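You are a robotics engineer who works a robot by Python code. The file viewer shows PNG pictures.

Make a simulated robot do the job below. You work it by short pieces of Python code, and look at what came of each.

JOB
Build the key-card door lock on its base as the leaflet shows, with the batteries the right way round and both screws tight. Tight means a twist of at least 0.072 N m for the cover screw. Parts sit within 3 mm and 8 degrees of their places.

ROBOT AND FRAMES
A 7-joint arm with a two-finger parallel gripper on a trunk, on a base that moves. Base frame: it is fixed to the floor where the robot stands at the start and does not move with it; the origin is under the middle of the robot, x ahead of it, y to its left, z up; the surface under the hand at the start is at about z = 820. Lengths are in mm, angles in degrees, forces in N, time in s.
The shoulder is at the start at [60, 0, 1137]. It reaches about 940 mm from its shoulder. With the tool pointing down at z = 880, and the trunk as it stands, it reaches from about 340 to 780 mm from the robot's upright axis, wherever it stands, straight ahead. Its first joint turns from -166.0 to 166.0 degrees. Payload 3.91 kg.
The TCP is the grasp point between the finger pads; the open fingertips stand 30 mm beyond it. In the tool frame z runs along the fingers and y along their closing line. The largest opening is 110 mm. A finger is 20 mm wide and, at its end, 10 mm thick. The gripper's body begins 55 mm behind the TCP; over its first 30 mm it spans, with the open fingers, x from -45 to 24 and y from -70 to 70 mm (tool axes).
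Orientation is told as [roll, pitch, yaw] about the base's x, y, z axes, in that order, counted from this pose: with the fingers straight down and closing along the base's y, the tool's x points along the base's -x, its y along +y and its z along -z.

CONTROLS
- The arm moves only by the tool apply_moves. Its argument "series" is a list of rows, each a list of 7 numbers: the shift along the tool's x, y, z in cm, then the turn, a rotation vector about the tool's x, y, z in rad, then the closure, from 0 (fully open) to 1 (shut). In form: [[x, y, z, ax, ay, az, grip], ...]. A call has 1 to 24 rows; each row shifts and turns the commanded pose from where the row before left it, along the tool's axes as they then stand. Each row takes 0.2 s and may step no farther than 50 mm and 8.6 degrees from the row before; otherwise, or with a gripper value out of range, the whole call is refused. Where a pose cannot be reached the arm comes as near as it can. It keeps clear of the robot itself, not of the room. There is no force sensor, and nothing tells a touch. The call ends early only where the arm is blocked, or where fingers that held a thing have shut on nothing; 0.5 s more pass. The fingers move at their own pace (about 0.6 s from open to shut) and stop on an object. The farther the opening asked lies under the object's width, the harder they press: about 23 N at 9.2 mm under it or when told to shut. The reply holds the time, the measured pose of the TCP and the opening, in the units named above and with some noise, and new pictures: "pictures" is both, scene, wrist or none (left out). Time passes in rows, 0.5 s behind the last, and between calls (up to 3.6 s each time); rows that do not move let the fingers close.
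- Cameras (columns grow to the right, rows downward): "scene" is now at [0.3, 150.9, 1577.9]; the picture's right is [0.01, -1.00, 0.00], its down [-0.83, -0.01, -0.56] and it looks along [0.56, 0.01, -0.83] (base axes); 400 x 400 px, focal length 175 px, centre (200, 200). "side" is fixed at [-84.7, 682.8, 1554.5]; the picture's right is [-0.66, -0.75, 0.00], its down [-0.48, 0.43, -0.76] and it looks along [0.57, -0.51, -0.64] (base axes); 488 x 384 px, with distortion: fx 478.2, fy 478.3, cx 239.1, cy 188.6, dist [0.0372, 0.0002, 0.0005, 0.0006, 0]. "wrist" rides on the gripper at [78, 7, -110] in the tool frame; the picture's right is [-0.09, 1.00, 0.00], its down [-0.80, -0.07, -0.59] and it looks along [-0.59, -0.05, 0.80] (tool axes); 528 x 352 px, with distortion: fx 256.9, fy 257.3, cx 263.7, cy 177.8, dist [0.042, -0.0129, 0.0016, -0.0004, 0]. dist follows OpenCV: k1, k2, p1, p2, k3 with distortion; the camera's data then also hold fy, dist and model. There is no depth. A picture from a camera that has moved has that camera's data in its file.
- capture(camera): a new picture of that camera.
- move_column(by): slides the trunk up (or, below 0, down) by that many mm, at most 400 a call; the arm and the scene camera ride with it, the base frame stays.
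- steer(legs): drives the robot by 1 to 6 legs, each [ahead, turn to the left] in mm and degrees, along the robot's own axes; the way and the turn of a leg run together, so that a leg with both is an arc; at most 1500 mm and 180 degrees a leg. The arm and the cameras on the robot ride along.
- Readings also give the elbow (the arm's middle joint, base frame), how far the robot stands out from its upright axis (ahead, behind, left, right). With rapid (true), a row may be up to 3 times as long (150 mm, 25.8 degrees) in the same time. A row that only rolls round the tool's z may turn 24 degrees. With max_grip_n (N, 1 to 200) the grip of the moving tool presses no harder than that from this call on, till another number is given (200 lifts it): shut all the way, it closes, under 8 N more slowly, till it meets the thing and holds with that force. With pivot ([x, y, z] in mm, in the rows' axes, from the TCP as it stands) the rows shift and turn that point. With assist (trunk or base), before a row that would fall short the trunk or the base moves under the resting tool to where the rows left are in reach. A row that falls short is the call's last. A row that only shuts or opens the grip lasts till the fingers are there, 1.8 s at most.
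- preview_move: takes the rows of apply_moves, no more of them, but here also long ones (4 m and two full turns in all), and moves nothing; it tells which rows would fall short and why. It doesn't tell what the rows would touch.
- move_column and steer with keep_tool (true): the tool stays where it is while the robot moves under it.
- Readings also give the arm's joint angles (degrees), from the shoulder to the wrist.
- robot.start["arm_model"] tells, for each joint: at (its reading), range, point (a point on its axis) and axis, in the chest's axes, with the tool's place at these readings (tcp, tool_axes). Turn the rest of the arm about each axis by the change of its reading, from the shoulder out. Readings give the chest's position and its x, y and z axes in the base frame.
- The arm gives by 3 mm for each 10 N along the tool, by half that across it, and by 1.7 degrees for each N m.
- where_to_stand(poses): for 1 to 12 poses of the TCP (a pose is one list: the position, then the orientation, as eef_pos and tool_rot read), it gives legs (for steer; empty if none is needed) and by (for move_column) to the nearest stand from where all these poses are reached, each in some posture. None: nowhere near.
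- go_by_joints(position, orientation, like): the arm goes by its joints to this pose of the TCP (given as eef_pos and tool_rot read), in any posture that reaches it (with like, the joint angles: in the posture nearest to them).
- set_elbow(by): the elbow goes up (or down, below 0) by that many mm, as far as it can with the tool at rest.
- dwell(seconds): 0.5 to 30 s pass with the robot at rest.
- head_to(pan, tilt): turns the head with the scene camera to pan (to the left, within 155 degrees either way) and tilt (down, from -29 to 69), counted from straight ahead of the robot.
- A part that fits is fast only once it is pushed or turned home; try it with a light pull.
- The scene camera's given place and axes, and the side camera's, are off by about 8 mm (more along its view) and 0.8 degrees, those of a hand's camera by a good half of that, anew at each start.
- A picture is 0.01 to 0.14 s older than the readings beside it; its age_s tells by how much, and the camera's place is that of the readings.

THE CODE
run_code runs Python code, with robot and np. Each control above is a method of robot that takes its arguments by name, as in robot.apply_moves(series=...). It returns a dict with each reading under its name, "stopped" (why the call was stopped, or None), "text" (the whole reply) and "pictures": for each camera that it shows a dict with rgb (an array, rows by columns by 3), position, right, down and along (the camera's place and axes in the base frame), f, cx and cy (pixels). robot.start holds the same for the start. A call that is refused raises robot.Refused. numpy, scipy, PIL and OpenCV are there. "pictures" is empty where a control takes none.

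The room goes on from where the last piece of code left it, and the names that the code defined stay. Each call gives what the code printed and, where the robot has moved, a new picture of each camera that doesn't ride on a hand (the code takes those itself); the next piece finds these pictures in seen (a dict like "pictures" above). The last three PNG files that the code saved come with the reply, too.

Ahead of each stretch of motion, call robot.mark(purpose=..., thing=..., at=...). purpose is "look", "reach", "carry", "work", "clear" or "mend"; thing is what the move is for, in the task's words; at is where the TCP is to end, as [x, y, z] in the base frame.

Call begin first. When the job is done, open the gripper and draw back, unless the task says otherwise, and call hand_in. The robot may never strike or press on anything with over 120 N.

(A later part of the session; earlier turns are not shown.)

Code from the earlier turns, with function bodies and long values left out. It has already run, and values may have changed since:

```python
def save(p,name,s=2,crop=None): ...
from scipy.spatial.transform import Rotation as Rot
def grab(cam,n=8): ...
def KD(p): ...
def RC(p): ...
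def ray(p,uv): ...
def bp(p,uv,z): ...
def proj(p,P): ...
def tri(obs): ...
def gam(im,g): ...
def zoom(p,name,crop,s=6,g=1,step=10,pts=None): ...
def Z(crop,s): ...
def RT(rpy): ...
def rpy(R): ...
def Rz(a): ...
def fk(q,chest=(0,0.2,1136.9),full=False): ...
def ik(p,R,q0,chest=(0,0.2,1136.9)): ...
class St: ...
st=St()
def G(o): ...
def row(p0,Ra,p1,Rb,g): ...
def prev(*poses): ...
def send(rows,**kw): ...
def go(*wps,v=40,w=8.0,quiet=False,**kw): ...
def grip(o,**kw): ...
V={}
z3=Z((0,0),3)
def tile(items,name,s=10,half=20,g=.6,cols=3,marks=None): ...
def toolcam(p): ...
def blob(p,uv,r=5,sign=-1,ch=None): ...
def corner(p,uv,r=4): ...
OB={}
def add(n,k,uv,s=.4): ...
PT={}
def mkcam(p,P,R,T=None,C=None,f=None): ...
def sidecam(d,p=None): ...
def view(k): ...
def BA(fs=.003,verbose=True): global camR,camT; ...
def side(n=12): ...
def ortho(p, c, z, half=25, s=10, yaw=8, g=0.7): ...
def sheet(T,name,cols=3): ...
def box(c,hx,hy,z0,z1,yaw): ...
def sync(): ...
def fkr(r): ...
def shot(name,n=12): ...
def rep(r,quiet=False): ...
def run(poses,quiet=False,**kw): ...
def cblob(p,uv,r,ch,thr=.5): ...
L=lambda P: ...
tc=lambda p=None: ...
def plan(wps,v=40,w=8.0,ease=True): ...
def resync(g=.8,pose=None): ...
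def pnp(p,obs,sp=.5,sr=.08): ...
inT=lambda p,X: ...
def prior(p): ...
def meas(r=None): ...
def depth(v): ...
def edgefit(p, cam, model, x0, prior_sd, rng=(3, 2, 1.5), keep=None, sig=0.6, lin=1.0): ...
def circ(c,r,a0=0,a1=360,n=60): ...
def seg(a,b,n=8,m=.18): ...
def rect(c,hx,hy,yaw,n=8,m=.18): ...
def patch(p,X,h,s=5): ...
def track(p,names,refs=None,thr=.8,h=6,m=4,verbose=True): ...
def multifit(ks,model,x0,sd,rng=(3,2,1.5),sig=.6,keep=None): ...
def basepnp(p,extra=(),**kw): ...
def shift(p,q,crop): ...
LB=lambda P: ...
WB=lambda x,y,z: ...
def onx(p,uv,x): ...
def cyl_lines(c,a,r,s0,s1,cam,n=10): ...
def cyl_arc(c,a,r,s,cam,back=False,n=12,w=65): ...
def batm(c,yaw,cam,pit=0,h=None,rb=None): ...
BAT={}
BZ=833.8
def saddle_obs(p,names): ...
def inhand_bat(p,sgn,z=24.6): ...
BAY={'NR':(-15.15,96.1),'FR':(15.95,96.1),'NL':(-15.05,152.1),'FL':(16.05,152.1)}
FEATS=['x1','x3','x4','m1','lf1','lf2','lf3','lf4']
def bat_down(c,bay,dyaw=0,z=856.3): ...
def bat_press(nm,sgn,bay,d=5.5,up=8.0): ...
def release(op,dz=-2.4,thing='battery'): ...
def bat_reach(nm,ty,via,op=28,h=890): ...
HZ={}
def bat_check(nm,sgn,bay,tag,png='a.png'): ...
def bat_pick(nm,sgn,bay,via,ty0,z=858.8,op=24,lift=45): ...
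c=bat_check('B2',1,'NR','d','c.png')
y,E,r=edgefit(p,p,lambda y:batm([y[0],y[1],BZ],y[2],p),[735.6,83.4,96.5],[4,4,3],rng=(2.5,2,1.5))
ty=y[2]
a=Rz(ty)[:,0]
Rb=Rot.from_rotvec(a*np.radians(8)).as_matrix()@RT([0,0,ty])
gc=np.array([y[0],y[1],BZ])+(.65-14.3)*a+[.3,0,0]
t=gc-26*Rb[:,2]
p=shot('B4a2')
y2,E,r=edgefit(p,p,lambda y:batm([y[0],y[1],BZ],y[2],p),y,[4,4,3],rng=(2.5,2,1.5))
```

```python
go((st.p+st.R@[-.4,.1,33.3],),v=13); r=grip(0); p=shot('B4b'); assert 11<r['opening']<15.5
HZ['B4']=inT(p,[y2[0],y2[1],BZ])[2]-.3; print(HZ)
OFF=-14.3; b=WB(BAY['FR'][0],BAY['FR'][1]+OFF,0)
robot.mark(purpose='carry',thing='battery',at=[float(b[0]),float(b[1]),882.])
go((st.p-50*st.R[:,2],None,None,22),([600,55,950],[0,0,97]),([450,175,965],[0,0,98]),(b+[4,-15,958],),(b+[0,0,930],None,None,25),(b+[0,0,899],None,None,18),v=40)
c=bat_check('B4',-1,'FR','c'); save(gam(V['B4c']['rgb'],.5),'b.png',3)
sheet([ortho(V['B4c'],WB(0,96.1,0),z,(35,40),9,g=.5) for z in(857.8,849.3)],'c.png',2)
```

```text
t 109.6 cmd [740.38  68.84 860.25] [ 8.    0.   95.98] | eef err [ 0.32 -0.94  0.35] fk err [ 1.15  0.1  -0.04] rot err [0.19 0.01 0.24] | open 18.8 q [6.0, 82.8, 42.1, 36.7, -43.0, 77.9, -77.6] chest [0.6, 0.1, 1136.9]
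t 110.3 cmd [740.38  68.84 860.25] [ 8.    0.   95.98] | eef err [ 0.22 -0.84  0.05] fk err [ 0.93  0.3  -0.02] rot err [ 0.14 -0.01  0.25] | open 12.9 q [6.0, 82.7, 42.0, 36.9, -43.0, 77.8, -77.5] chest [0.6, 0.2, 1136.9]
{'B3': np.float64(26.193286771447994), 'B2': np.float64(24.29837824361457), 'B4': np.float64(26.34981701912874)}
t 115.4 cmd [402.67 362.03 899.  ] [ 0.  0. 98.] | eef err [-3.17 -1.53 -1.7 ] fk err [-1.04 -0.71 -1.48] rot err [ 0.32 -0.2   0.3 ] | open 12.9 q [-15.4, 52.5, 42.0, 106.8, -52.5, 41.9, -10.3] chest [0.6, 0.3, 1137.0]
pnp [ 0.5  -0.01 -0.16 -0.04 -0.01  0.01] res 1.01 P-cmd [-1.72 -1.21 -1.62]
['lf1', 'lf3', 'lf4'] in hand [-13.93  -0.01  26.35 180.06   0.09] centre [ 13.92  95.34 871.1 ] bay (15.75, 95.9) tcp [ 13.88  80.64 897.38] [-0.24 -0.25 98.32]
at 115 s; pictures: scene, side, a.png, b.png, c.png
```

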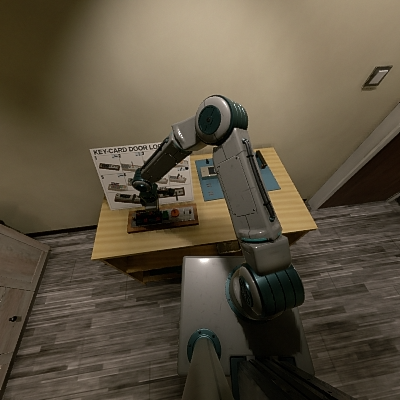

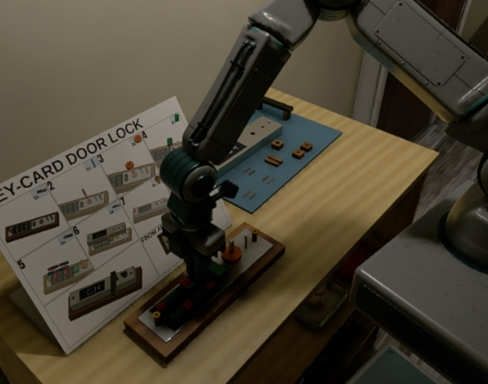

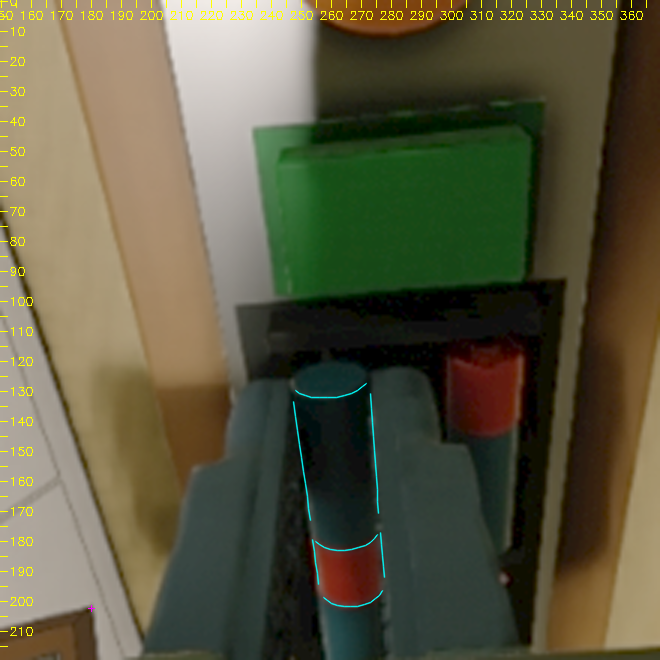

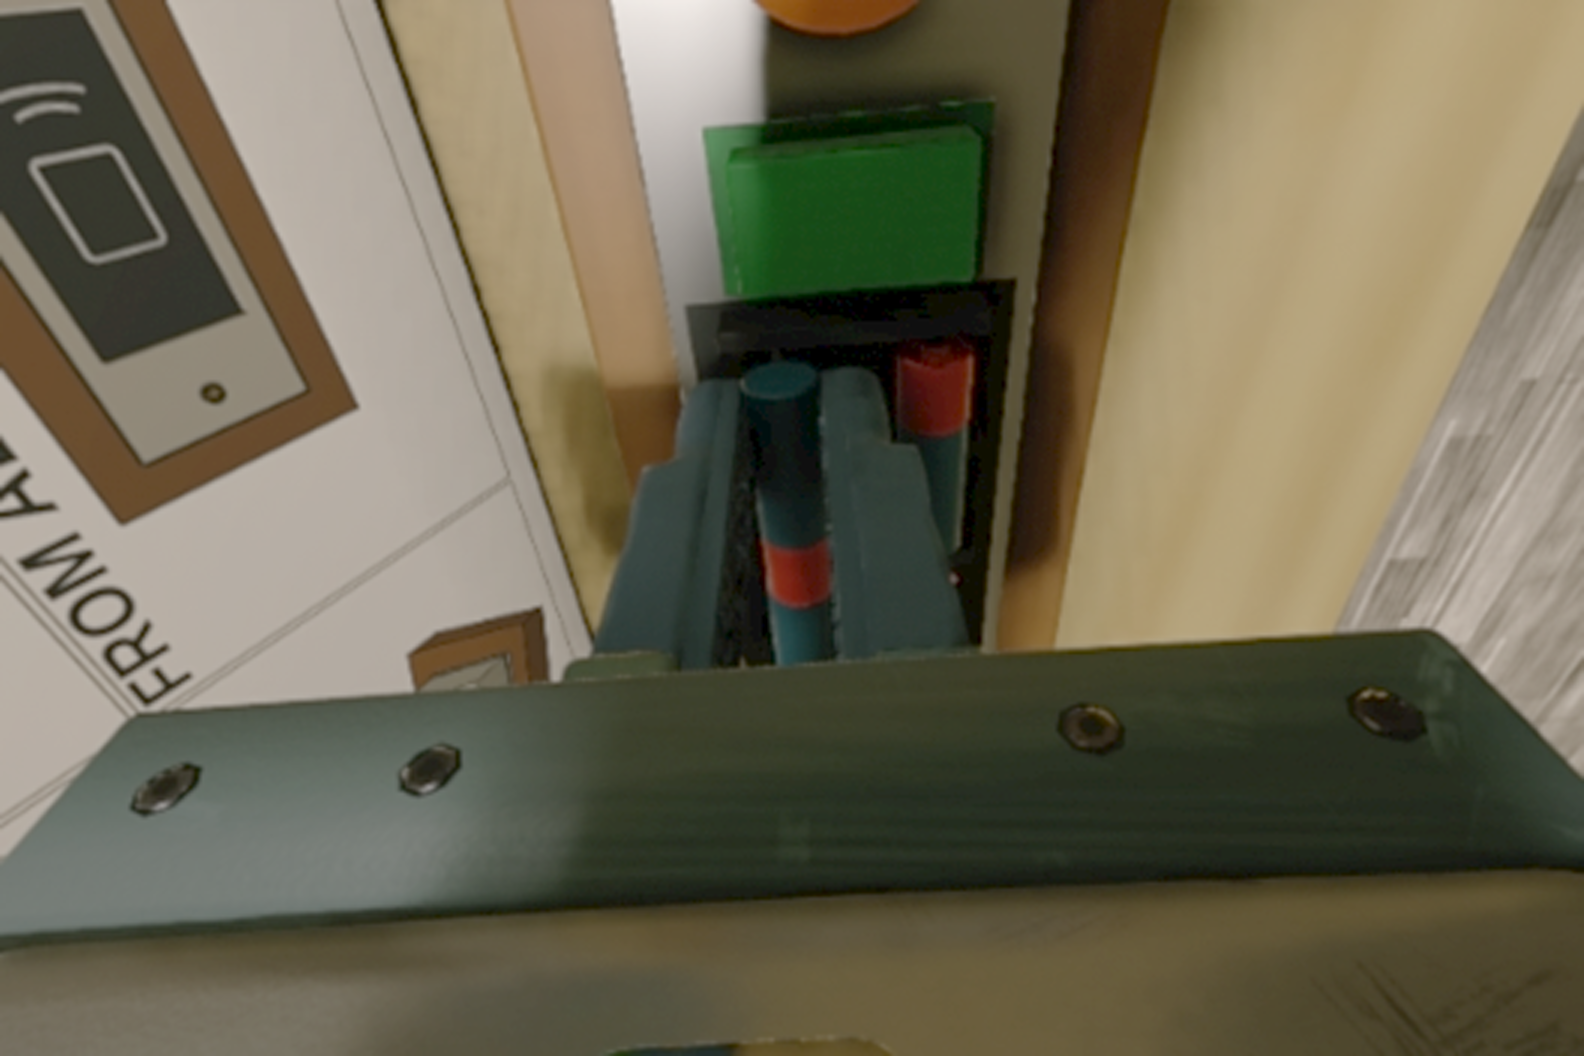

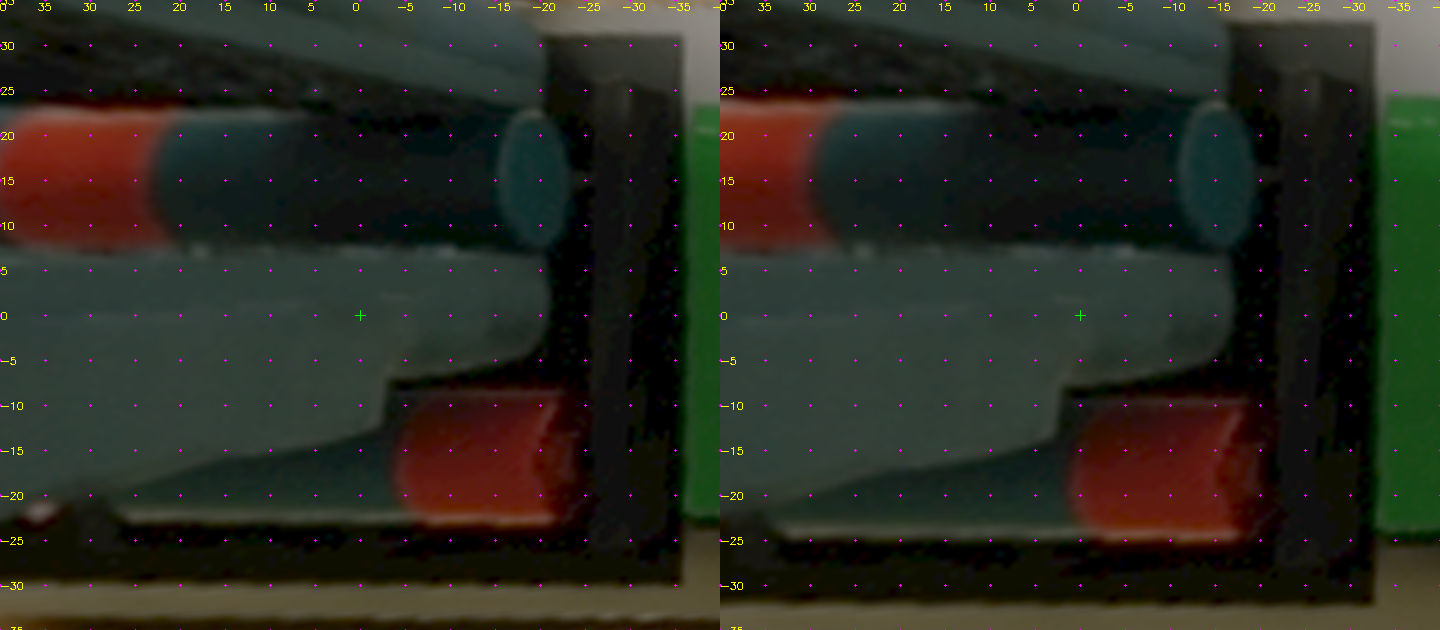

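```python
BAY['FR']=(15.75,96.25)
bat_down(c,'FR',-.3)
c=bat_check('B4',-1,'FR','d','c.png')
assert abs(c[0]-15.75)<1 and abs(c[1]-96.2)<1 and c[2]<859.8
bat_press('B4',-1,'FR')
print([shift(V['B4e'],V['B4'+t],(225,35,335,105)) for t in 'df'],[shift(V['B4c'],V['B4'+t],(256,174,274,192)) for t in 'def'])
```

```text
t 116.7 cmd [404.36 363.18 884.2 ] [ 0.   0.  97.7] | eef err [-2.26 -0.68  2.5 ] fk err [-1.18 -0.66  2.39] rot err [ 0.58 -0.22  0.09] | open 12.9 q [-16.2, 53.7, 40.8, 106.2, -53.2, 40.8, -9.5] chest [0.3, -0.1, 1137.2]
pnp [ 0.11 -0.49 -0.41 -0.06  0.01  0.03] res 1.17 P-cmd [-1.76 -1.13  2.01]
['lf1', 'lf3', 'lf4'] in hand [-13.88  -0.    26.35 180.01   0.1 ] centre [ 15.86  96.38 859.99] bay (15.75, 96.25) tcp [ 15.68  81.63 886.21] [-0.28 -0.48 97.82]
Traceback (most recent call last):
  File "code61", line 5, in <module>
    assert abs(c[0]-15.75)<1 and abs(c[1]-96.2)<1 and c[2]<859.8
           ^^^^^^^^^^^^^^^^^^^^^^^^^^^^^^^^^^^^^^^^^^^^^^^^^^^^^
AssertionError
at 117 s; pictures: scene, side, c.png
```

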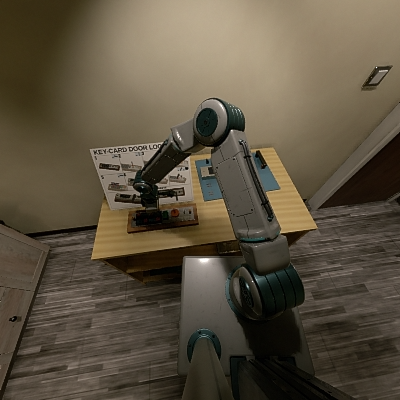

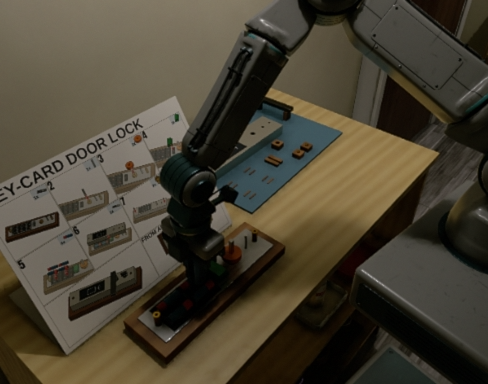

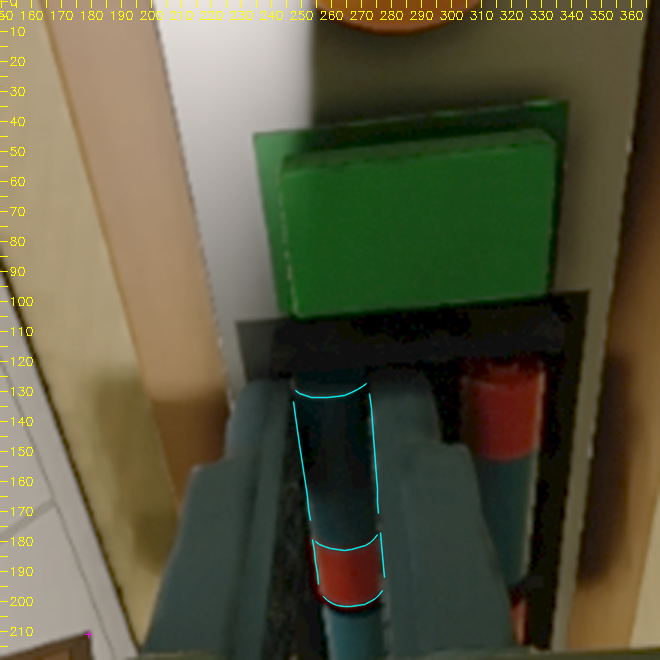

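```python
robot.mark(purpose='work',thing='battery',at=list(map(float,st.p+[0,0,-5.5])))
go((st.p+[0,-.7,-1],),(st.p+[0,-.6,-5.5],),v=3,quiet=True); c1=bat_check('B4',-1,'FR','e','a.png')
assert c1[2]<857.5
go((st.p+[0,0,8],),v=4.1,quiet=True); c2=bat_check('B4',-1,'FR','f','b.png')
print([shift(V['B4e'],V['B4'+t],(300,135,335,165)) for t in 'df'],[shift(V['B4c'],V['B4'+t],(256,174,274,192)) for t in 'def'])
```

```text
pnp [-0.37  0.45  0.07 -0.07  0.    0.07] res 1.07 P-cmd [-1.42 -0.21  2.81]
['lf1', 'lf3', 'lf4'] in hand [-13.8   -0.    26.35 180.    -0.02] centre [ 16.25  96.58 855.28] bay (15.75, 96.25) tcp [ 16.06  81.91 881.51] [-0.33 -0.47 97.86]
pnp [ 0.02 -0.37 -0.29 -0.06  0.01  0.03] res 0.9 P-cmd [-1.42 -0.08 -4.08]
['lf1', 'lf3', 'lf4'] in hand [-13.82  -0.02  26.35 180.01  -0.03] centre [ 16.2   96.58 856.32] bay (15.75, 96.25) tcp [ 16.08  82.03 882.62] [-0.09 -0.18 97.8 ]
[array([-1.77, -1.62]), array([-0.6 , -0.42])] [array([0.16, 0.02]), array([ 0.61, -0.15]), array([ 0.51, -0.05])]
at 119 s; pictures: scene, side, a.png, b.png
```

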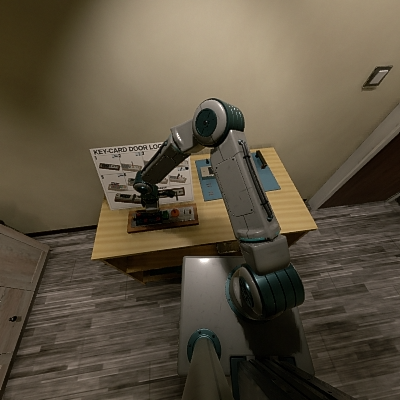

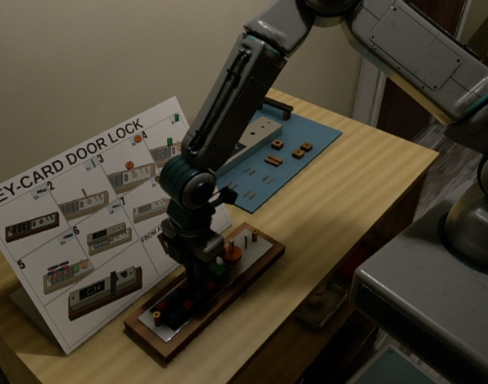

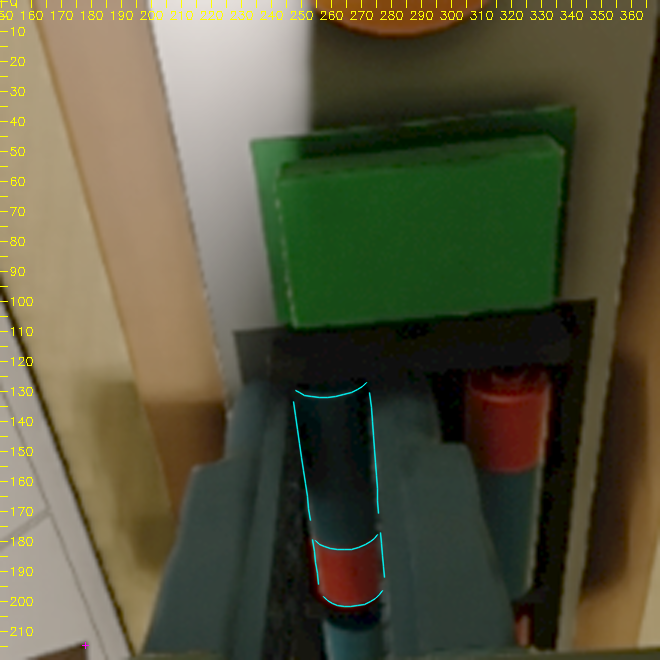

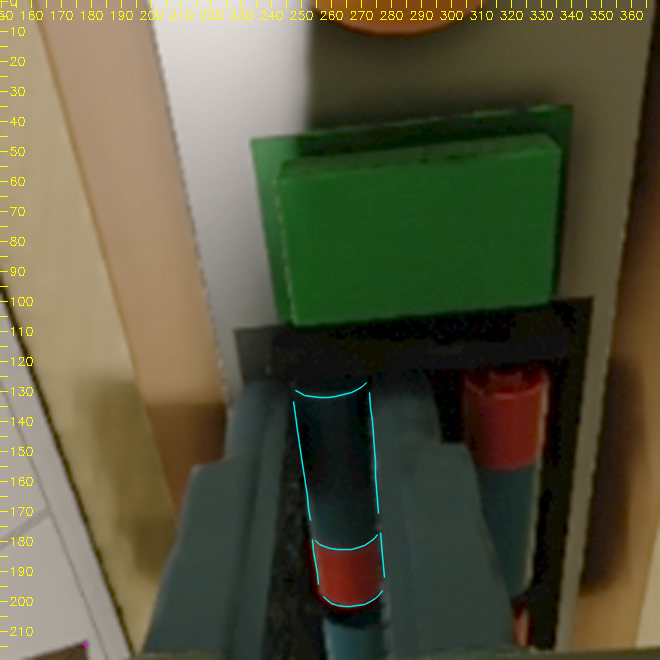

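```python
robot.mark(purpose='clear',thing='battery',at=[float(st.p[0]),float(st.p[1]),955.])
q=st.p+[0,0,-2.4]; run([(q,st.R,1.),(q,st.R,G(20))],quiet=True); go(([q[0],q[1],905],None,None,22),([q[0]-4,q[1]-12,958],None,86),v=30,quiet=True)
shot('B4g',20); save(gam(V['B4g']['rgb'],.5),'b.png',3)
cc=(PT['covS']+PT['covL'])/2; cy=np.degrees(np.arctan2(*(PT['covL']-PT['covS'])[1::-1])); print(cc,cy,[(PT[n]-cc)@Rz(cy) for n in('covS','covMid','covBig','covL','covC1','covC2','pan1','pan2','pan3','pan4')])
t=cc-4*Rz(cy)[:,0]
robot.mark(purpose='reach',thing='cover',at=[float(t[0]),float(t[1]),865.])
go(([440,175,965],[0,0,98]),([620,25,935],),([t[0],t[1],903],None,None,25),v=42)
p=shot('c0',16); save(gam(p['rgb'],.6),'a.png',3)
```

```text
[684.13  11.16 857.48] 97.95672166288736 [array([-131.29,    0.  ,    0.24]), array([-103.35,   -0.04,    0.19]), array([-60.27,   0.06,   0.11]), array([131.29,   0.  ,  -0.24]), array([-145.69,   35.09,   -1.16]), array([-146.01,  -36.12,   -0.2 ]), array([-4.62, 27.11, -0.15]), array([ -4.85, -27.39,   0.42]), array([105.  ,  27.35,  -0.15]), array([104.38, -26.74,   0.59])]
t 124.2 cmd [684.69   7.2  903.  ] [ 0.  0. 98.] | eef err [-1.09  1.   -1.  ] fk err [-0.2   1.34 -2.15] rot err [0.09 0.07 0.34] | open 86.2 q [23.4, 65.6, 44.0, 75.2, -48.0, 58.2, -69.6] chest [1.1, 1.0, 1137.0]
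at 124 s; pictures: scene, side, b.png, a.png
```

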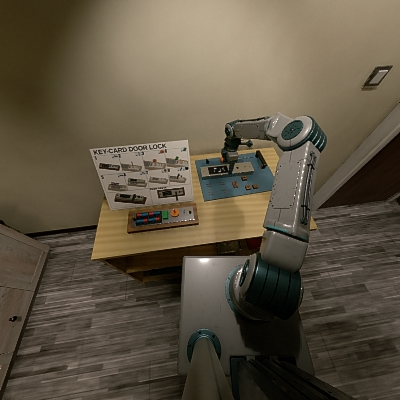

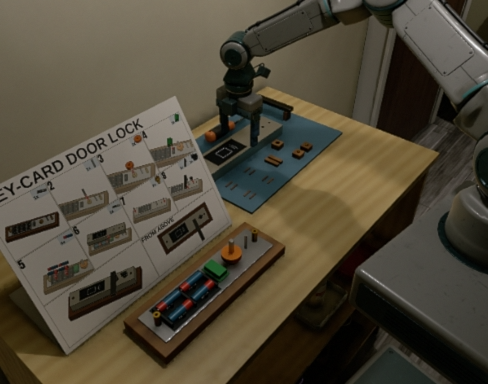

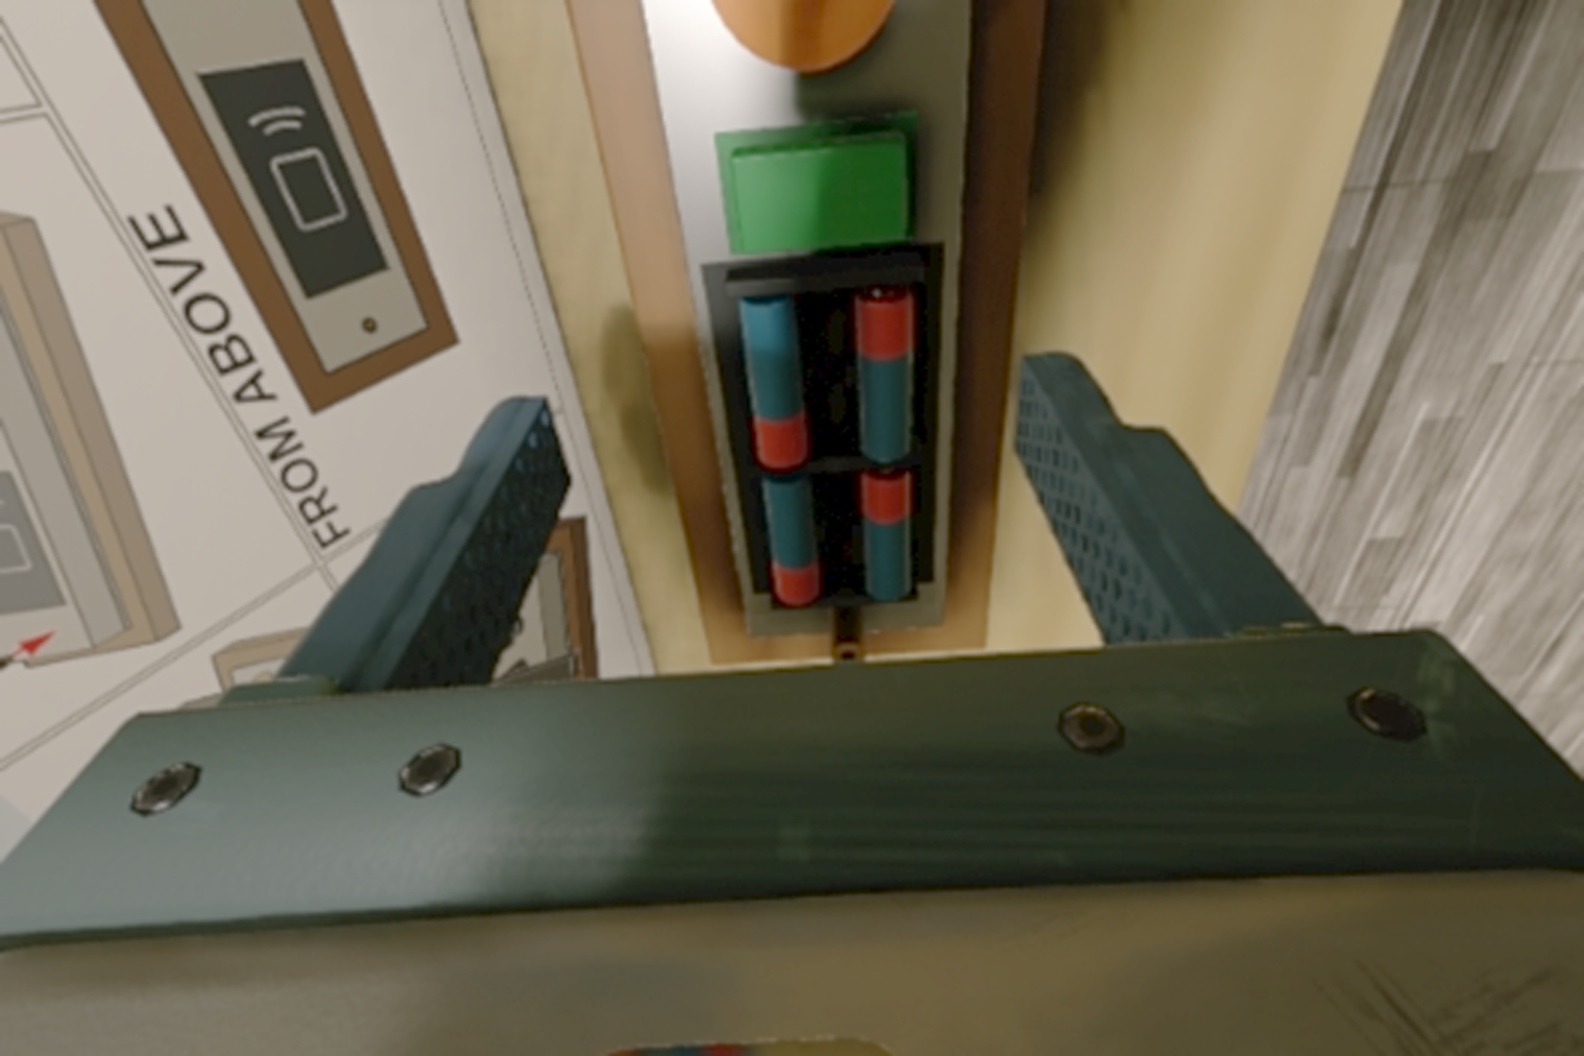

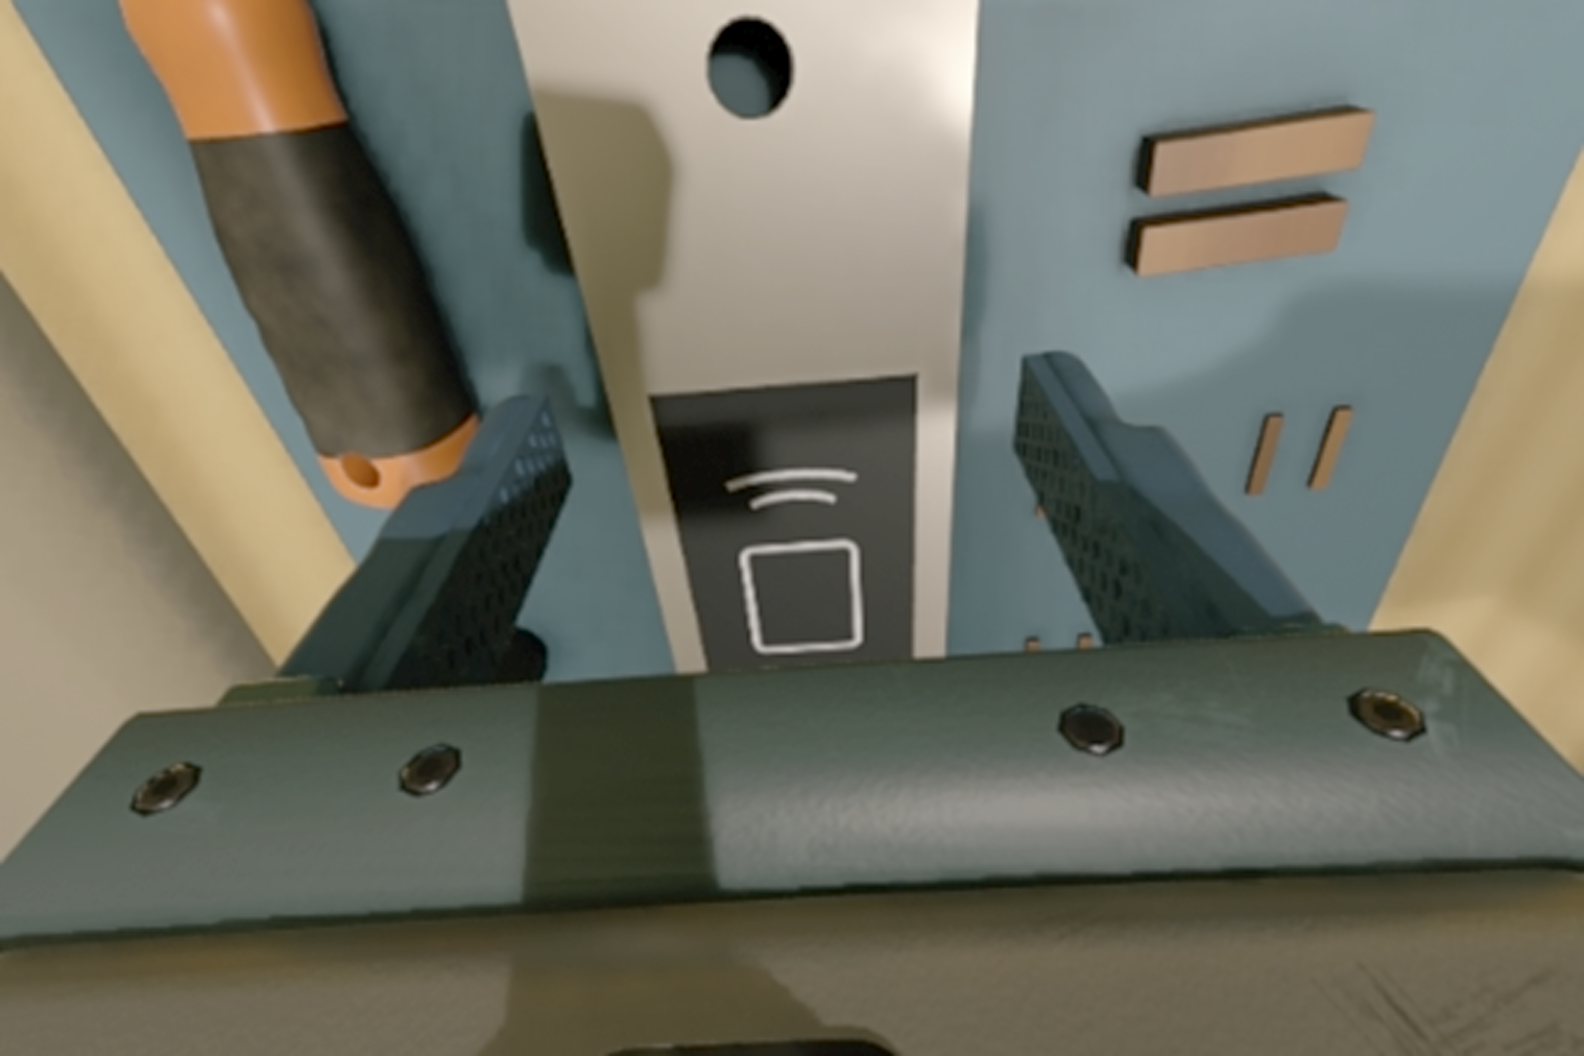

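```python
def covm(c,yaw,pit=0,r=6.9,hw=35.7):
    R=Rz(yaw)@Rot.from_euler('y',pit,degrees=True).as_matrix(); c=np.array(c,float)
    Ls=[circ([-60.27,0,0],r,n=30),seg([-4.7,-27.2,0],[-4.7,27.2,0],14,.05),seg([-4.7,-27.2,0],[45,-27.2,0],10,.05),seg([-4.7,27.2,0],[45,27.2,0],10,.05),seg([-68,hw,0],[-22,hw,0],12,.05),seg([-68,-hw,0],[-22,-hw,0],12,.05)]
    return [l@R.T+c for l in Ls]
x,E,r=edgefit(p,p,lambda x:covm([x[0],x[1],857.5],x[2]),[cc[0],cc[1],cy],[3,3,2],rng=(4,3,2,1.5)); print(x,r)
resync(.85,(p['P'],p['R'])); t=np.array([x[0],x[1],865])-4*Rz(x[2])[:,0]
go((t,[0,0,x[2]]),v=17,quiet=True); r=grip(0); shot('c1'); assert 68<r['opening']<74
WL=lambda x,y,z:Rz(8)@[x,y,z]; b=WB(0,56.3,0)
robot.mark(purpose='carry',thing='cover',at=[float(b[0]),float(b[1]),886.])
go((t+[0,0,38],None,None,20),(WL(520,-78,940),[0,0,98]),(WL(445,40,958),),(b+[0,0,958],),(b+[0,0,948],None,None,10),v=32)
p=shot('c2',16); save(gam(p['rgb'],.6),'a.png',3)
for k in('c1','c2'): print(edgefit(V[k],tc(),lambda x:covm(x[:3],x[3],x[4]),[-4,0,7.5,180,0],[3,3,1,2,.5],rng=(4,3,2,1.5))[::2])
pnp(p,track(p,FEATS[4:]),.8,.1); print(LB(p['P']),rpy(p['R']))
```

```text
[683.67  11.9   98.37] 0.36828496782962306
t 126.2 cmd [684.26   7.95 865.  ] [ 0.    0.   98.37] | eef err [ 0.64 -0.65  1.7 ] fk err [0.73 0.33 0.84] rot err [ 0.11 -0.04 -0.06] | open 71.6 q [22.4, 68.7, 42.1, 74.3, -49.2, 55.4, -69.2] chest [0.9, 1.0, 1137.0]
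t 131.5 cmd [390.6  334.78 948.  ] [ 0.  0. 98.] | eef err [-1.2   0.22  0.1 ] fk err [ 0.7   1.01 -0.42] rot err [-0.03 -0.19 -0.16] | open 71.6 q [-9.8, 45.2, 46.7, 112.3, -48.1, 44.1, -12.7] chest [0.9, 1.3, 1136.7]
(array([ -4.44,  -0.54,   9.07, 180.9 ,  -1.1 ]), np.float64(0.22022371516314712))
(array([ -4.38,   0.2 ,   6.37, 180.14,   1.66]), np.float64(0.21668019412000372))
  lf1 g8 0.99 [-0.2  0.8];  lf3 g8 1.0 [-0.2  0.2];
pnp [ 0.21 -0.45 -0.02 -0.    0.   -0.02] res 0.37 P-cmd [ 0.3  -0.24 -0.28]
[  0.26  56.03 947.72] [-0.19  0.06 97.82]
at 131 s; pictures: scene, side, a.png
```

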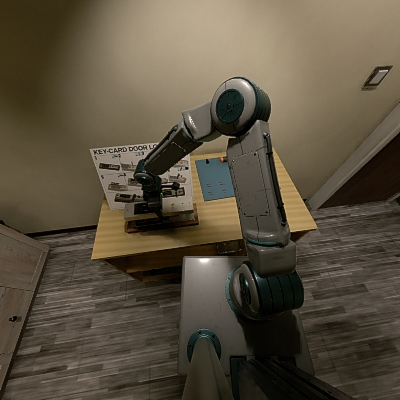

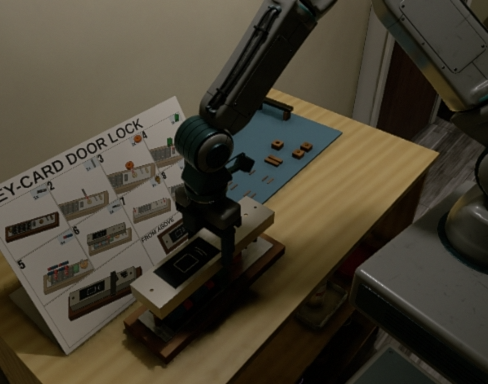

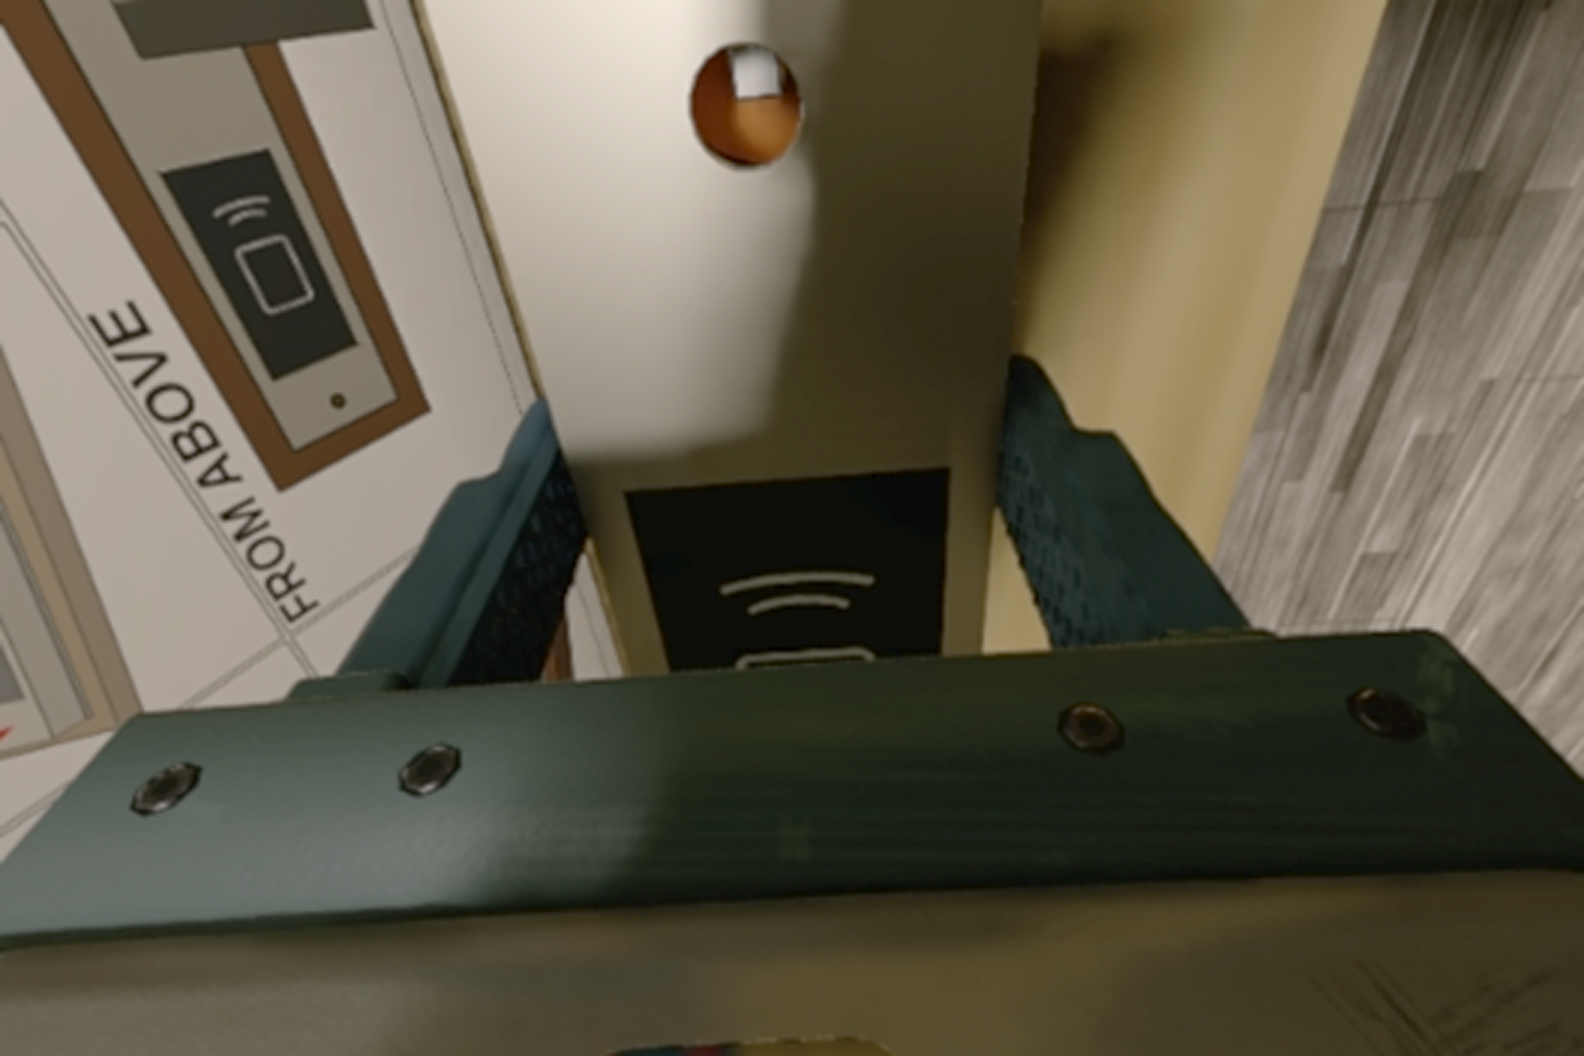

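```python
def cov_check(k):
    p=V[k]; x,E,r=edgefit(p,tc(),lambda x:[circ([x[0],x[1],8.3],x[2])],[56,0,7],[3,3,1],rng=(4,3,2)); h=p['P']+p['R']@[x[0],x[1],8.3]
    print(k,'hole in tool',x,'world',LB(h),'panel shift',shift(V['c1'],p,(235,185,295,208))); return h
cov_check('c1'); h=cov_check('c2')
print('spindle',LB(bp(V['c2'],z3(756,72),902.5)))
def cov_side(p,png):
    S=side(); Rr=p['R']; hb=p['P']+Rr@[56,0,8.3]; o=[]
    for n,d in(('S',71.0),('Mid',43.1),('L',-191.6)):
        X=hb+Rr[:,0]*d; uv=proj(S,X); b=blob(S,uv,4); o.append(b); print(n,'side px err',np.array(b)-uv,'-> local',LB(bp(S,b,X[2])),'pred',LB(X))
    zoom(S,png,(120,180,300,360),6,.6,pts=o)
cov_side(V['c2'],'a.png')
for n,uv,z in(('postR',OB['postR']['S'][0],874),('postL',OB['postL']['S'][0],874)): print(n,LB(bp(view('S'),uv,z)))
```

```text
c1 hole in tool [55.7   0.31  7.01] world [ 245.87 -364.21  857.73] panel shift [0. 0.]
c2 hole in tool [55.8   0.27  6.97] world [ -0.15   0.22 939.47] panel shift [-0.67  0.  ]
spindle [ -0.18   0.19 902.5 ]
S side px err [-0.17  0.2 ] -> local [ -0.2  -70.3  939.54] pred [ -0.1  -70.98 939.54]
Mid side px err [-0.27 -0.28] -> local [  0.88 -43.31 939.52] pred [ -0.02 -43.08 939.52]
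L side px err [-0.51  0.02] -> local [  1.33 192.2  939.28] pred [  0.71 191.62 939.28]
postR [  0.72 -72.12 874.  ]
postL [  1.07 191.24 874.  ]
at 131 s; pictures: a.png
```

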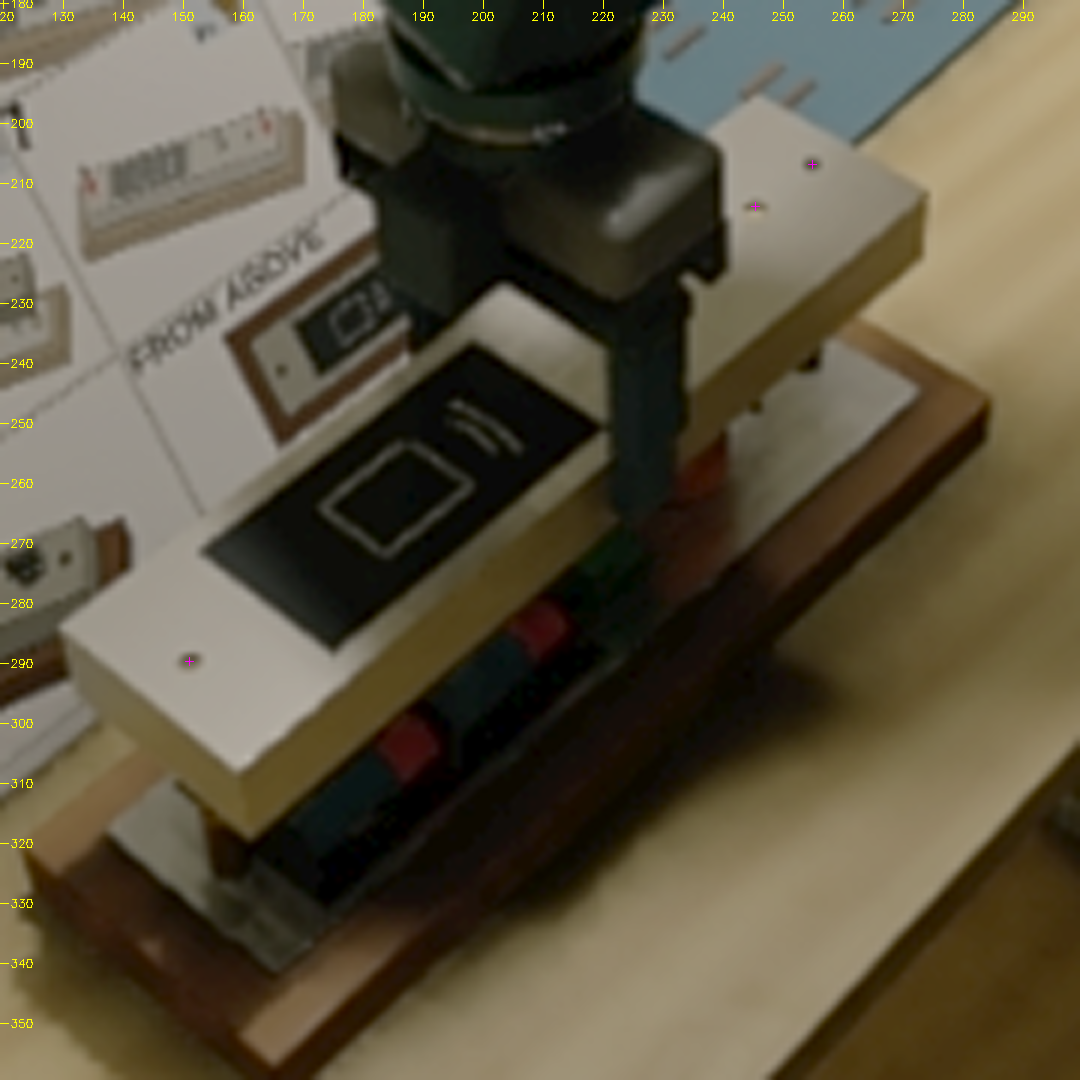

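```python
go((st.p+[0,-.2,-51],),v=13)
p=shot('c3'); pnp(p,track(p,FEATS[4:]),.8,.1); print(LB(p['P']),rpy(p['R'])); h=cov_check('c3'); cov_side(p,'a.png'); save(gam(p['rgb'],.6),'b.png',2)
```

```text
t 132.8 cmd [390.6  334.58 897.  ] [ 0.  0. 98.] | eef err [ 1.3   0.02 -0.4 ] fk err [2.09 0.9  0.16] rot err [ 0.03 -0.19 -0.23] | open 71.6 q [-13.6, 49.9, 41.0, 112.0, -53.1, 39.0, -9.0] chest [1.1, 1.4, 1136.7]
  lf1 g8 0.97 [0.8 0.4];  lf3 g8 1.0 [0.6 0. ];
pnp [-0.41  0.03 -0.31  0.01  0.02 -0.  ] res 0.25 P-cmd [1.03 0.23 0.05]
[  1.03  56.18 897.05] [-0.18 -0.01 97.77]
c3 hole in tool [55.72  0.36  7.04] world [  0.47   0.47 888.74] panel shift [-0.64  0.03]
S side px err [-0.03  0.03] -> local [  0.53 -70.69 888.73] pred [  0.54 -70.81 888.73]
Mid side px err [0.1 0.3] -> local [ -0.02 -42.38 888.73] pred [  0.65 -42.91 888.73]
L side px err [-0.19  0.16] -> local [  1.64 192.22 888.77] pred [  1.6  191.78 888.77]
at 133 s; pictures: scene, side, a.png, b.png
```

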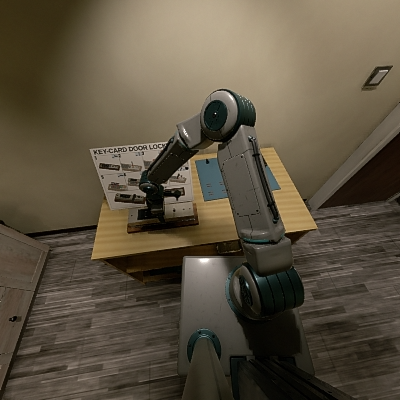

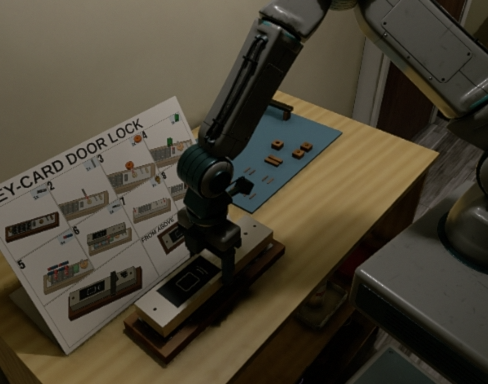

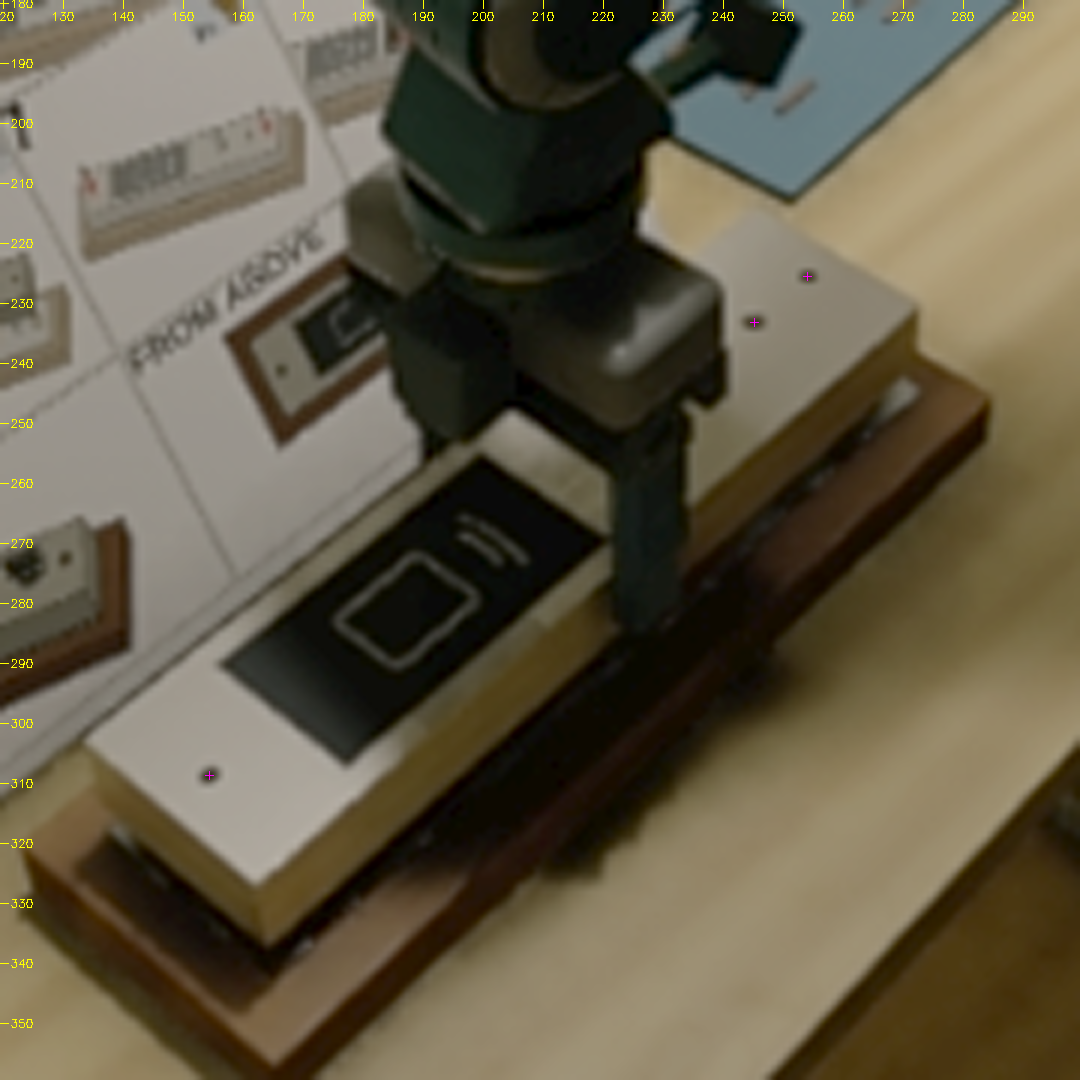

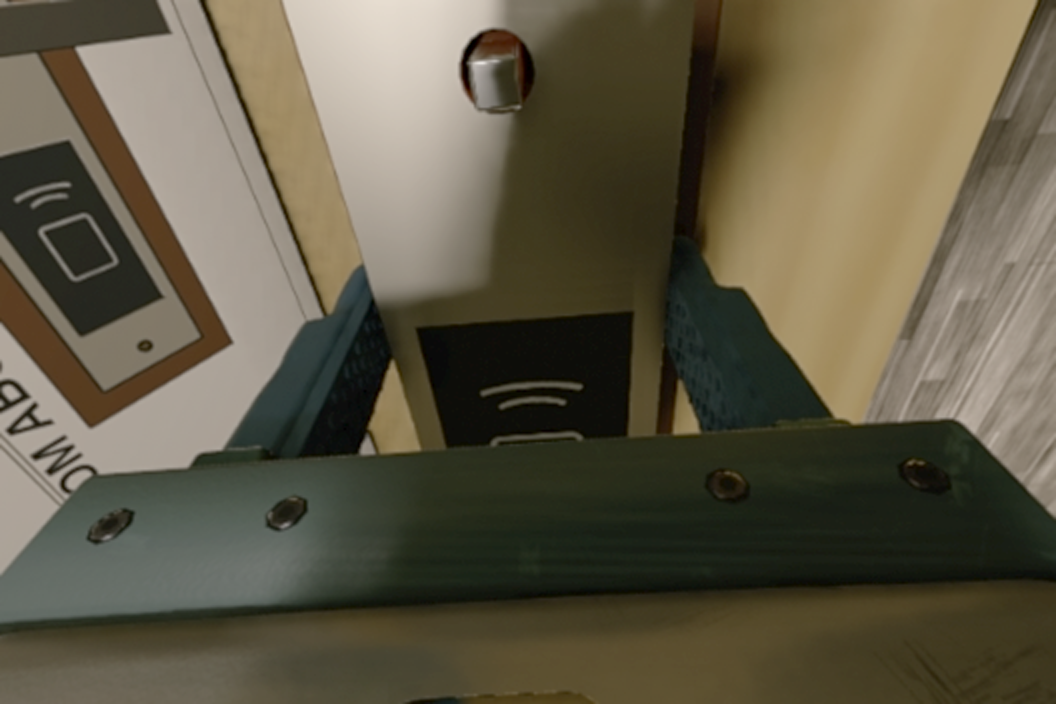

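```python
robot.mark(purpose='work',thing='cover',at=[390.2,334.2,882])
go((st.p+[-.45,-.45,-3],Rz(.08)@st.R),(st.p+[-.45,-.45,-15.5],),v=4)
p=shot('c4'); pnp(p,track(p,FEATS[4:]),.8,.1); print(LB(p['P']),rpy(p['R'])); h=cov_check('c4'); cov_side(p,'a.png')
assert h[2]<879.5
go((st.p+[0,0,7.5],),v=4)
p=shot('c5'); pnp(p,track(p,FEATS[4:]),.8,.1); print(LB(p['P']),rpy(p['R'])); h=cov_check('c5'); print(shift(V['c4'],V['c5'],(20,80,110,200)))
tile([(V[k],(250,45)) for k in('c4','c5')],'b.png',7,40,.6,2)
```

```text
t 133.9 cmd [390.15 334.13 881.5 ] [ 0.    0.   98.08] | eef err [ 0.45 -1.63  5.  ] fk err [ 1.8  -0.09  4.46] rot err [ 0.06 -0.15 -0.21] | open 71.6 q [-14.4, 51.0, 39.8, 111.8, -54.2, 37.9, -8.4] chest [0.1, -0.2, 1136.2]
  lf1 g8 0.96 [ 0.2 -0.2];  lf3 g8 1.0 [ 0.  -0.4];
pnp [-0.09  0.28 -0.03  0.01  0.    0.  ] res 0.15 P-cmd [ 1.29 -0.42  4.64]
[  0.68  55.13 886.14] [-0.15 -0.04 97.87]
c4 hole in tool [55.72  0.28  7.07] world [  0.3   -0.58 877.8 ] panel shift [-0.67  0.05]
S side px err [0.06 0.31] -> local [ -0.23 -71.23 877.75] pred [  0.42 -71.86 877.75]
Mid side px err [0.19 0.3 ] -> local [ -0.32 -43.57 877.77] pred [  0.48 -43.96 877.77]
L side px err [-0.25  0.07] -> local [  1.25 191.12 877.95] pred [  1.   190.73 877.95]
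t 134.9 cmd [390.15 334.13 889.  ] [ 0.    0.   98.08] | eef err [ 0.25 -0.53  0.7 ] fk err [ 0.71 -0.34  0.14] rot err [-0.01 -0.24 -0.22] | open 71.6 q [-14.3, 50.4, 40.0, 112.2, -53.9, 38.0, -8.4] chest [0.5, 0.3, 1135.9]
  lf1 g8 0.97 [0.  0.4];  lf3 g8 1.0 [-0.2  0.2];
pnp [ 0.19 -0.18 -0.13  0.    0.   -0.01] res 0.13 P-cmd [ 0.46 -1.02  0.35]
[ -0.22  54.64 889.35] [-0.24  0.04 97.85]
c5 hole in tool [55.78  0.3   7.01] world [ -0.63  -1.15 881.09] panel shift [-0.68  0.05]
[ 2.48 -2.43]
at 135 s; pictures: scene, side, a.png, b.png
```

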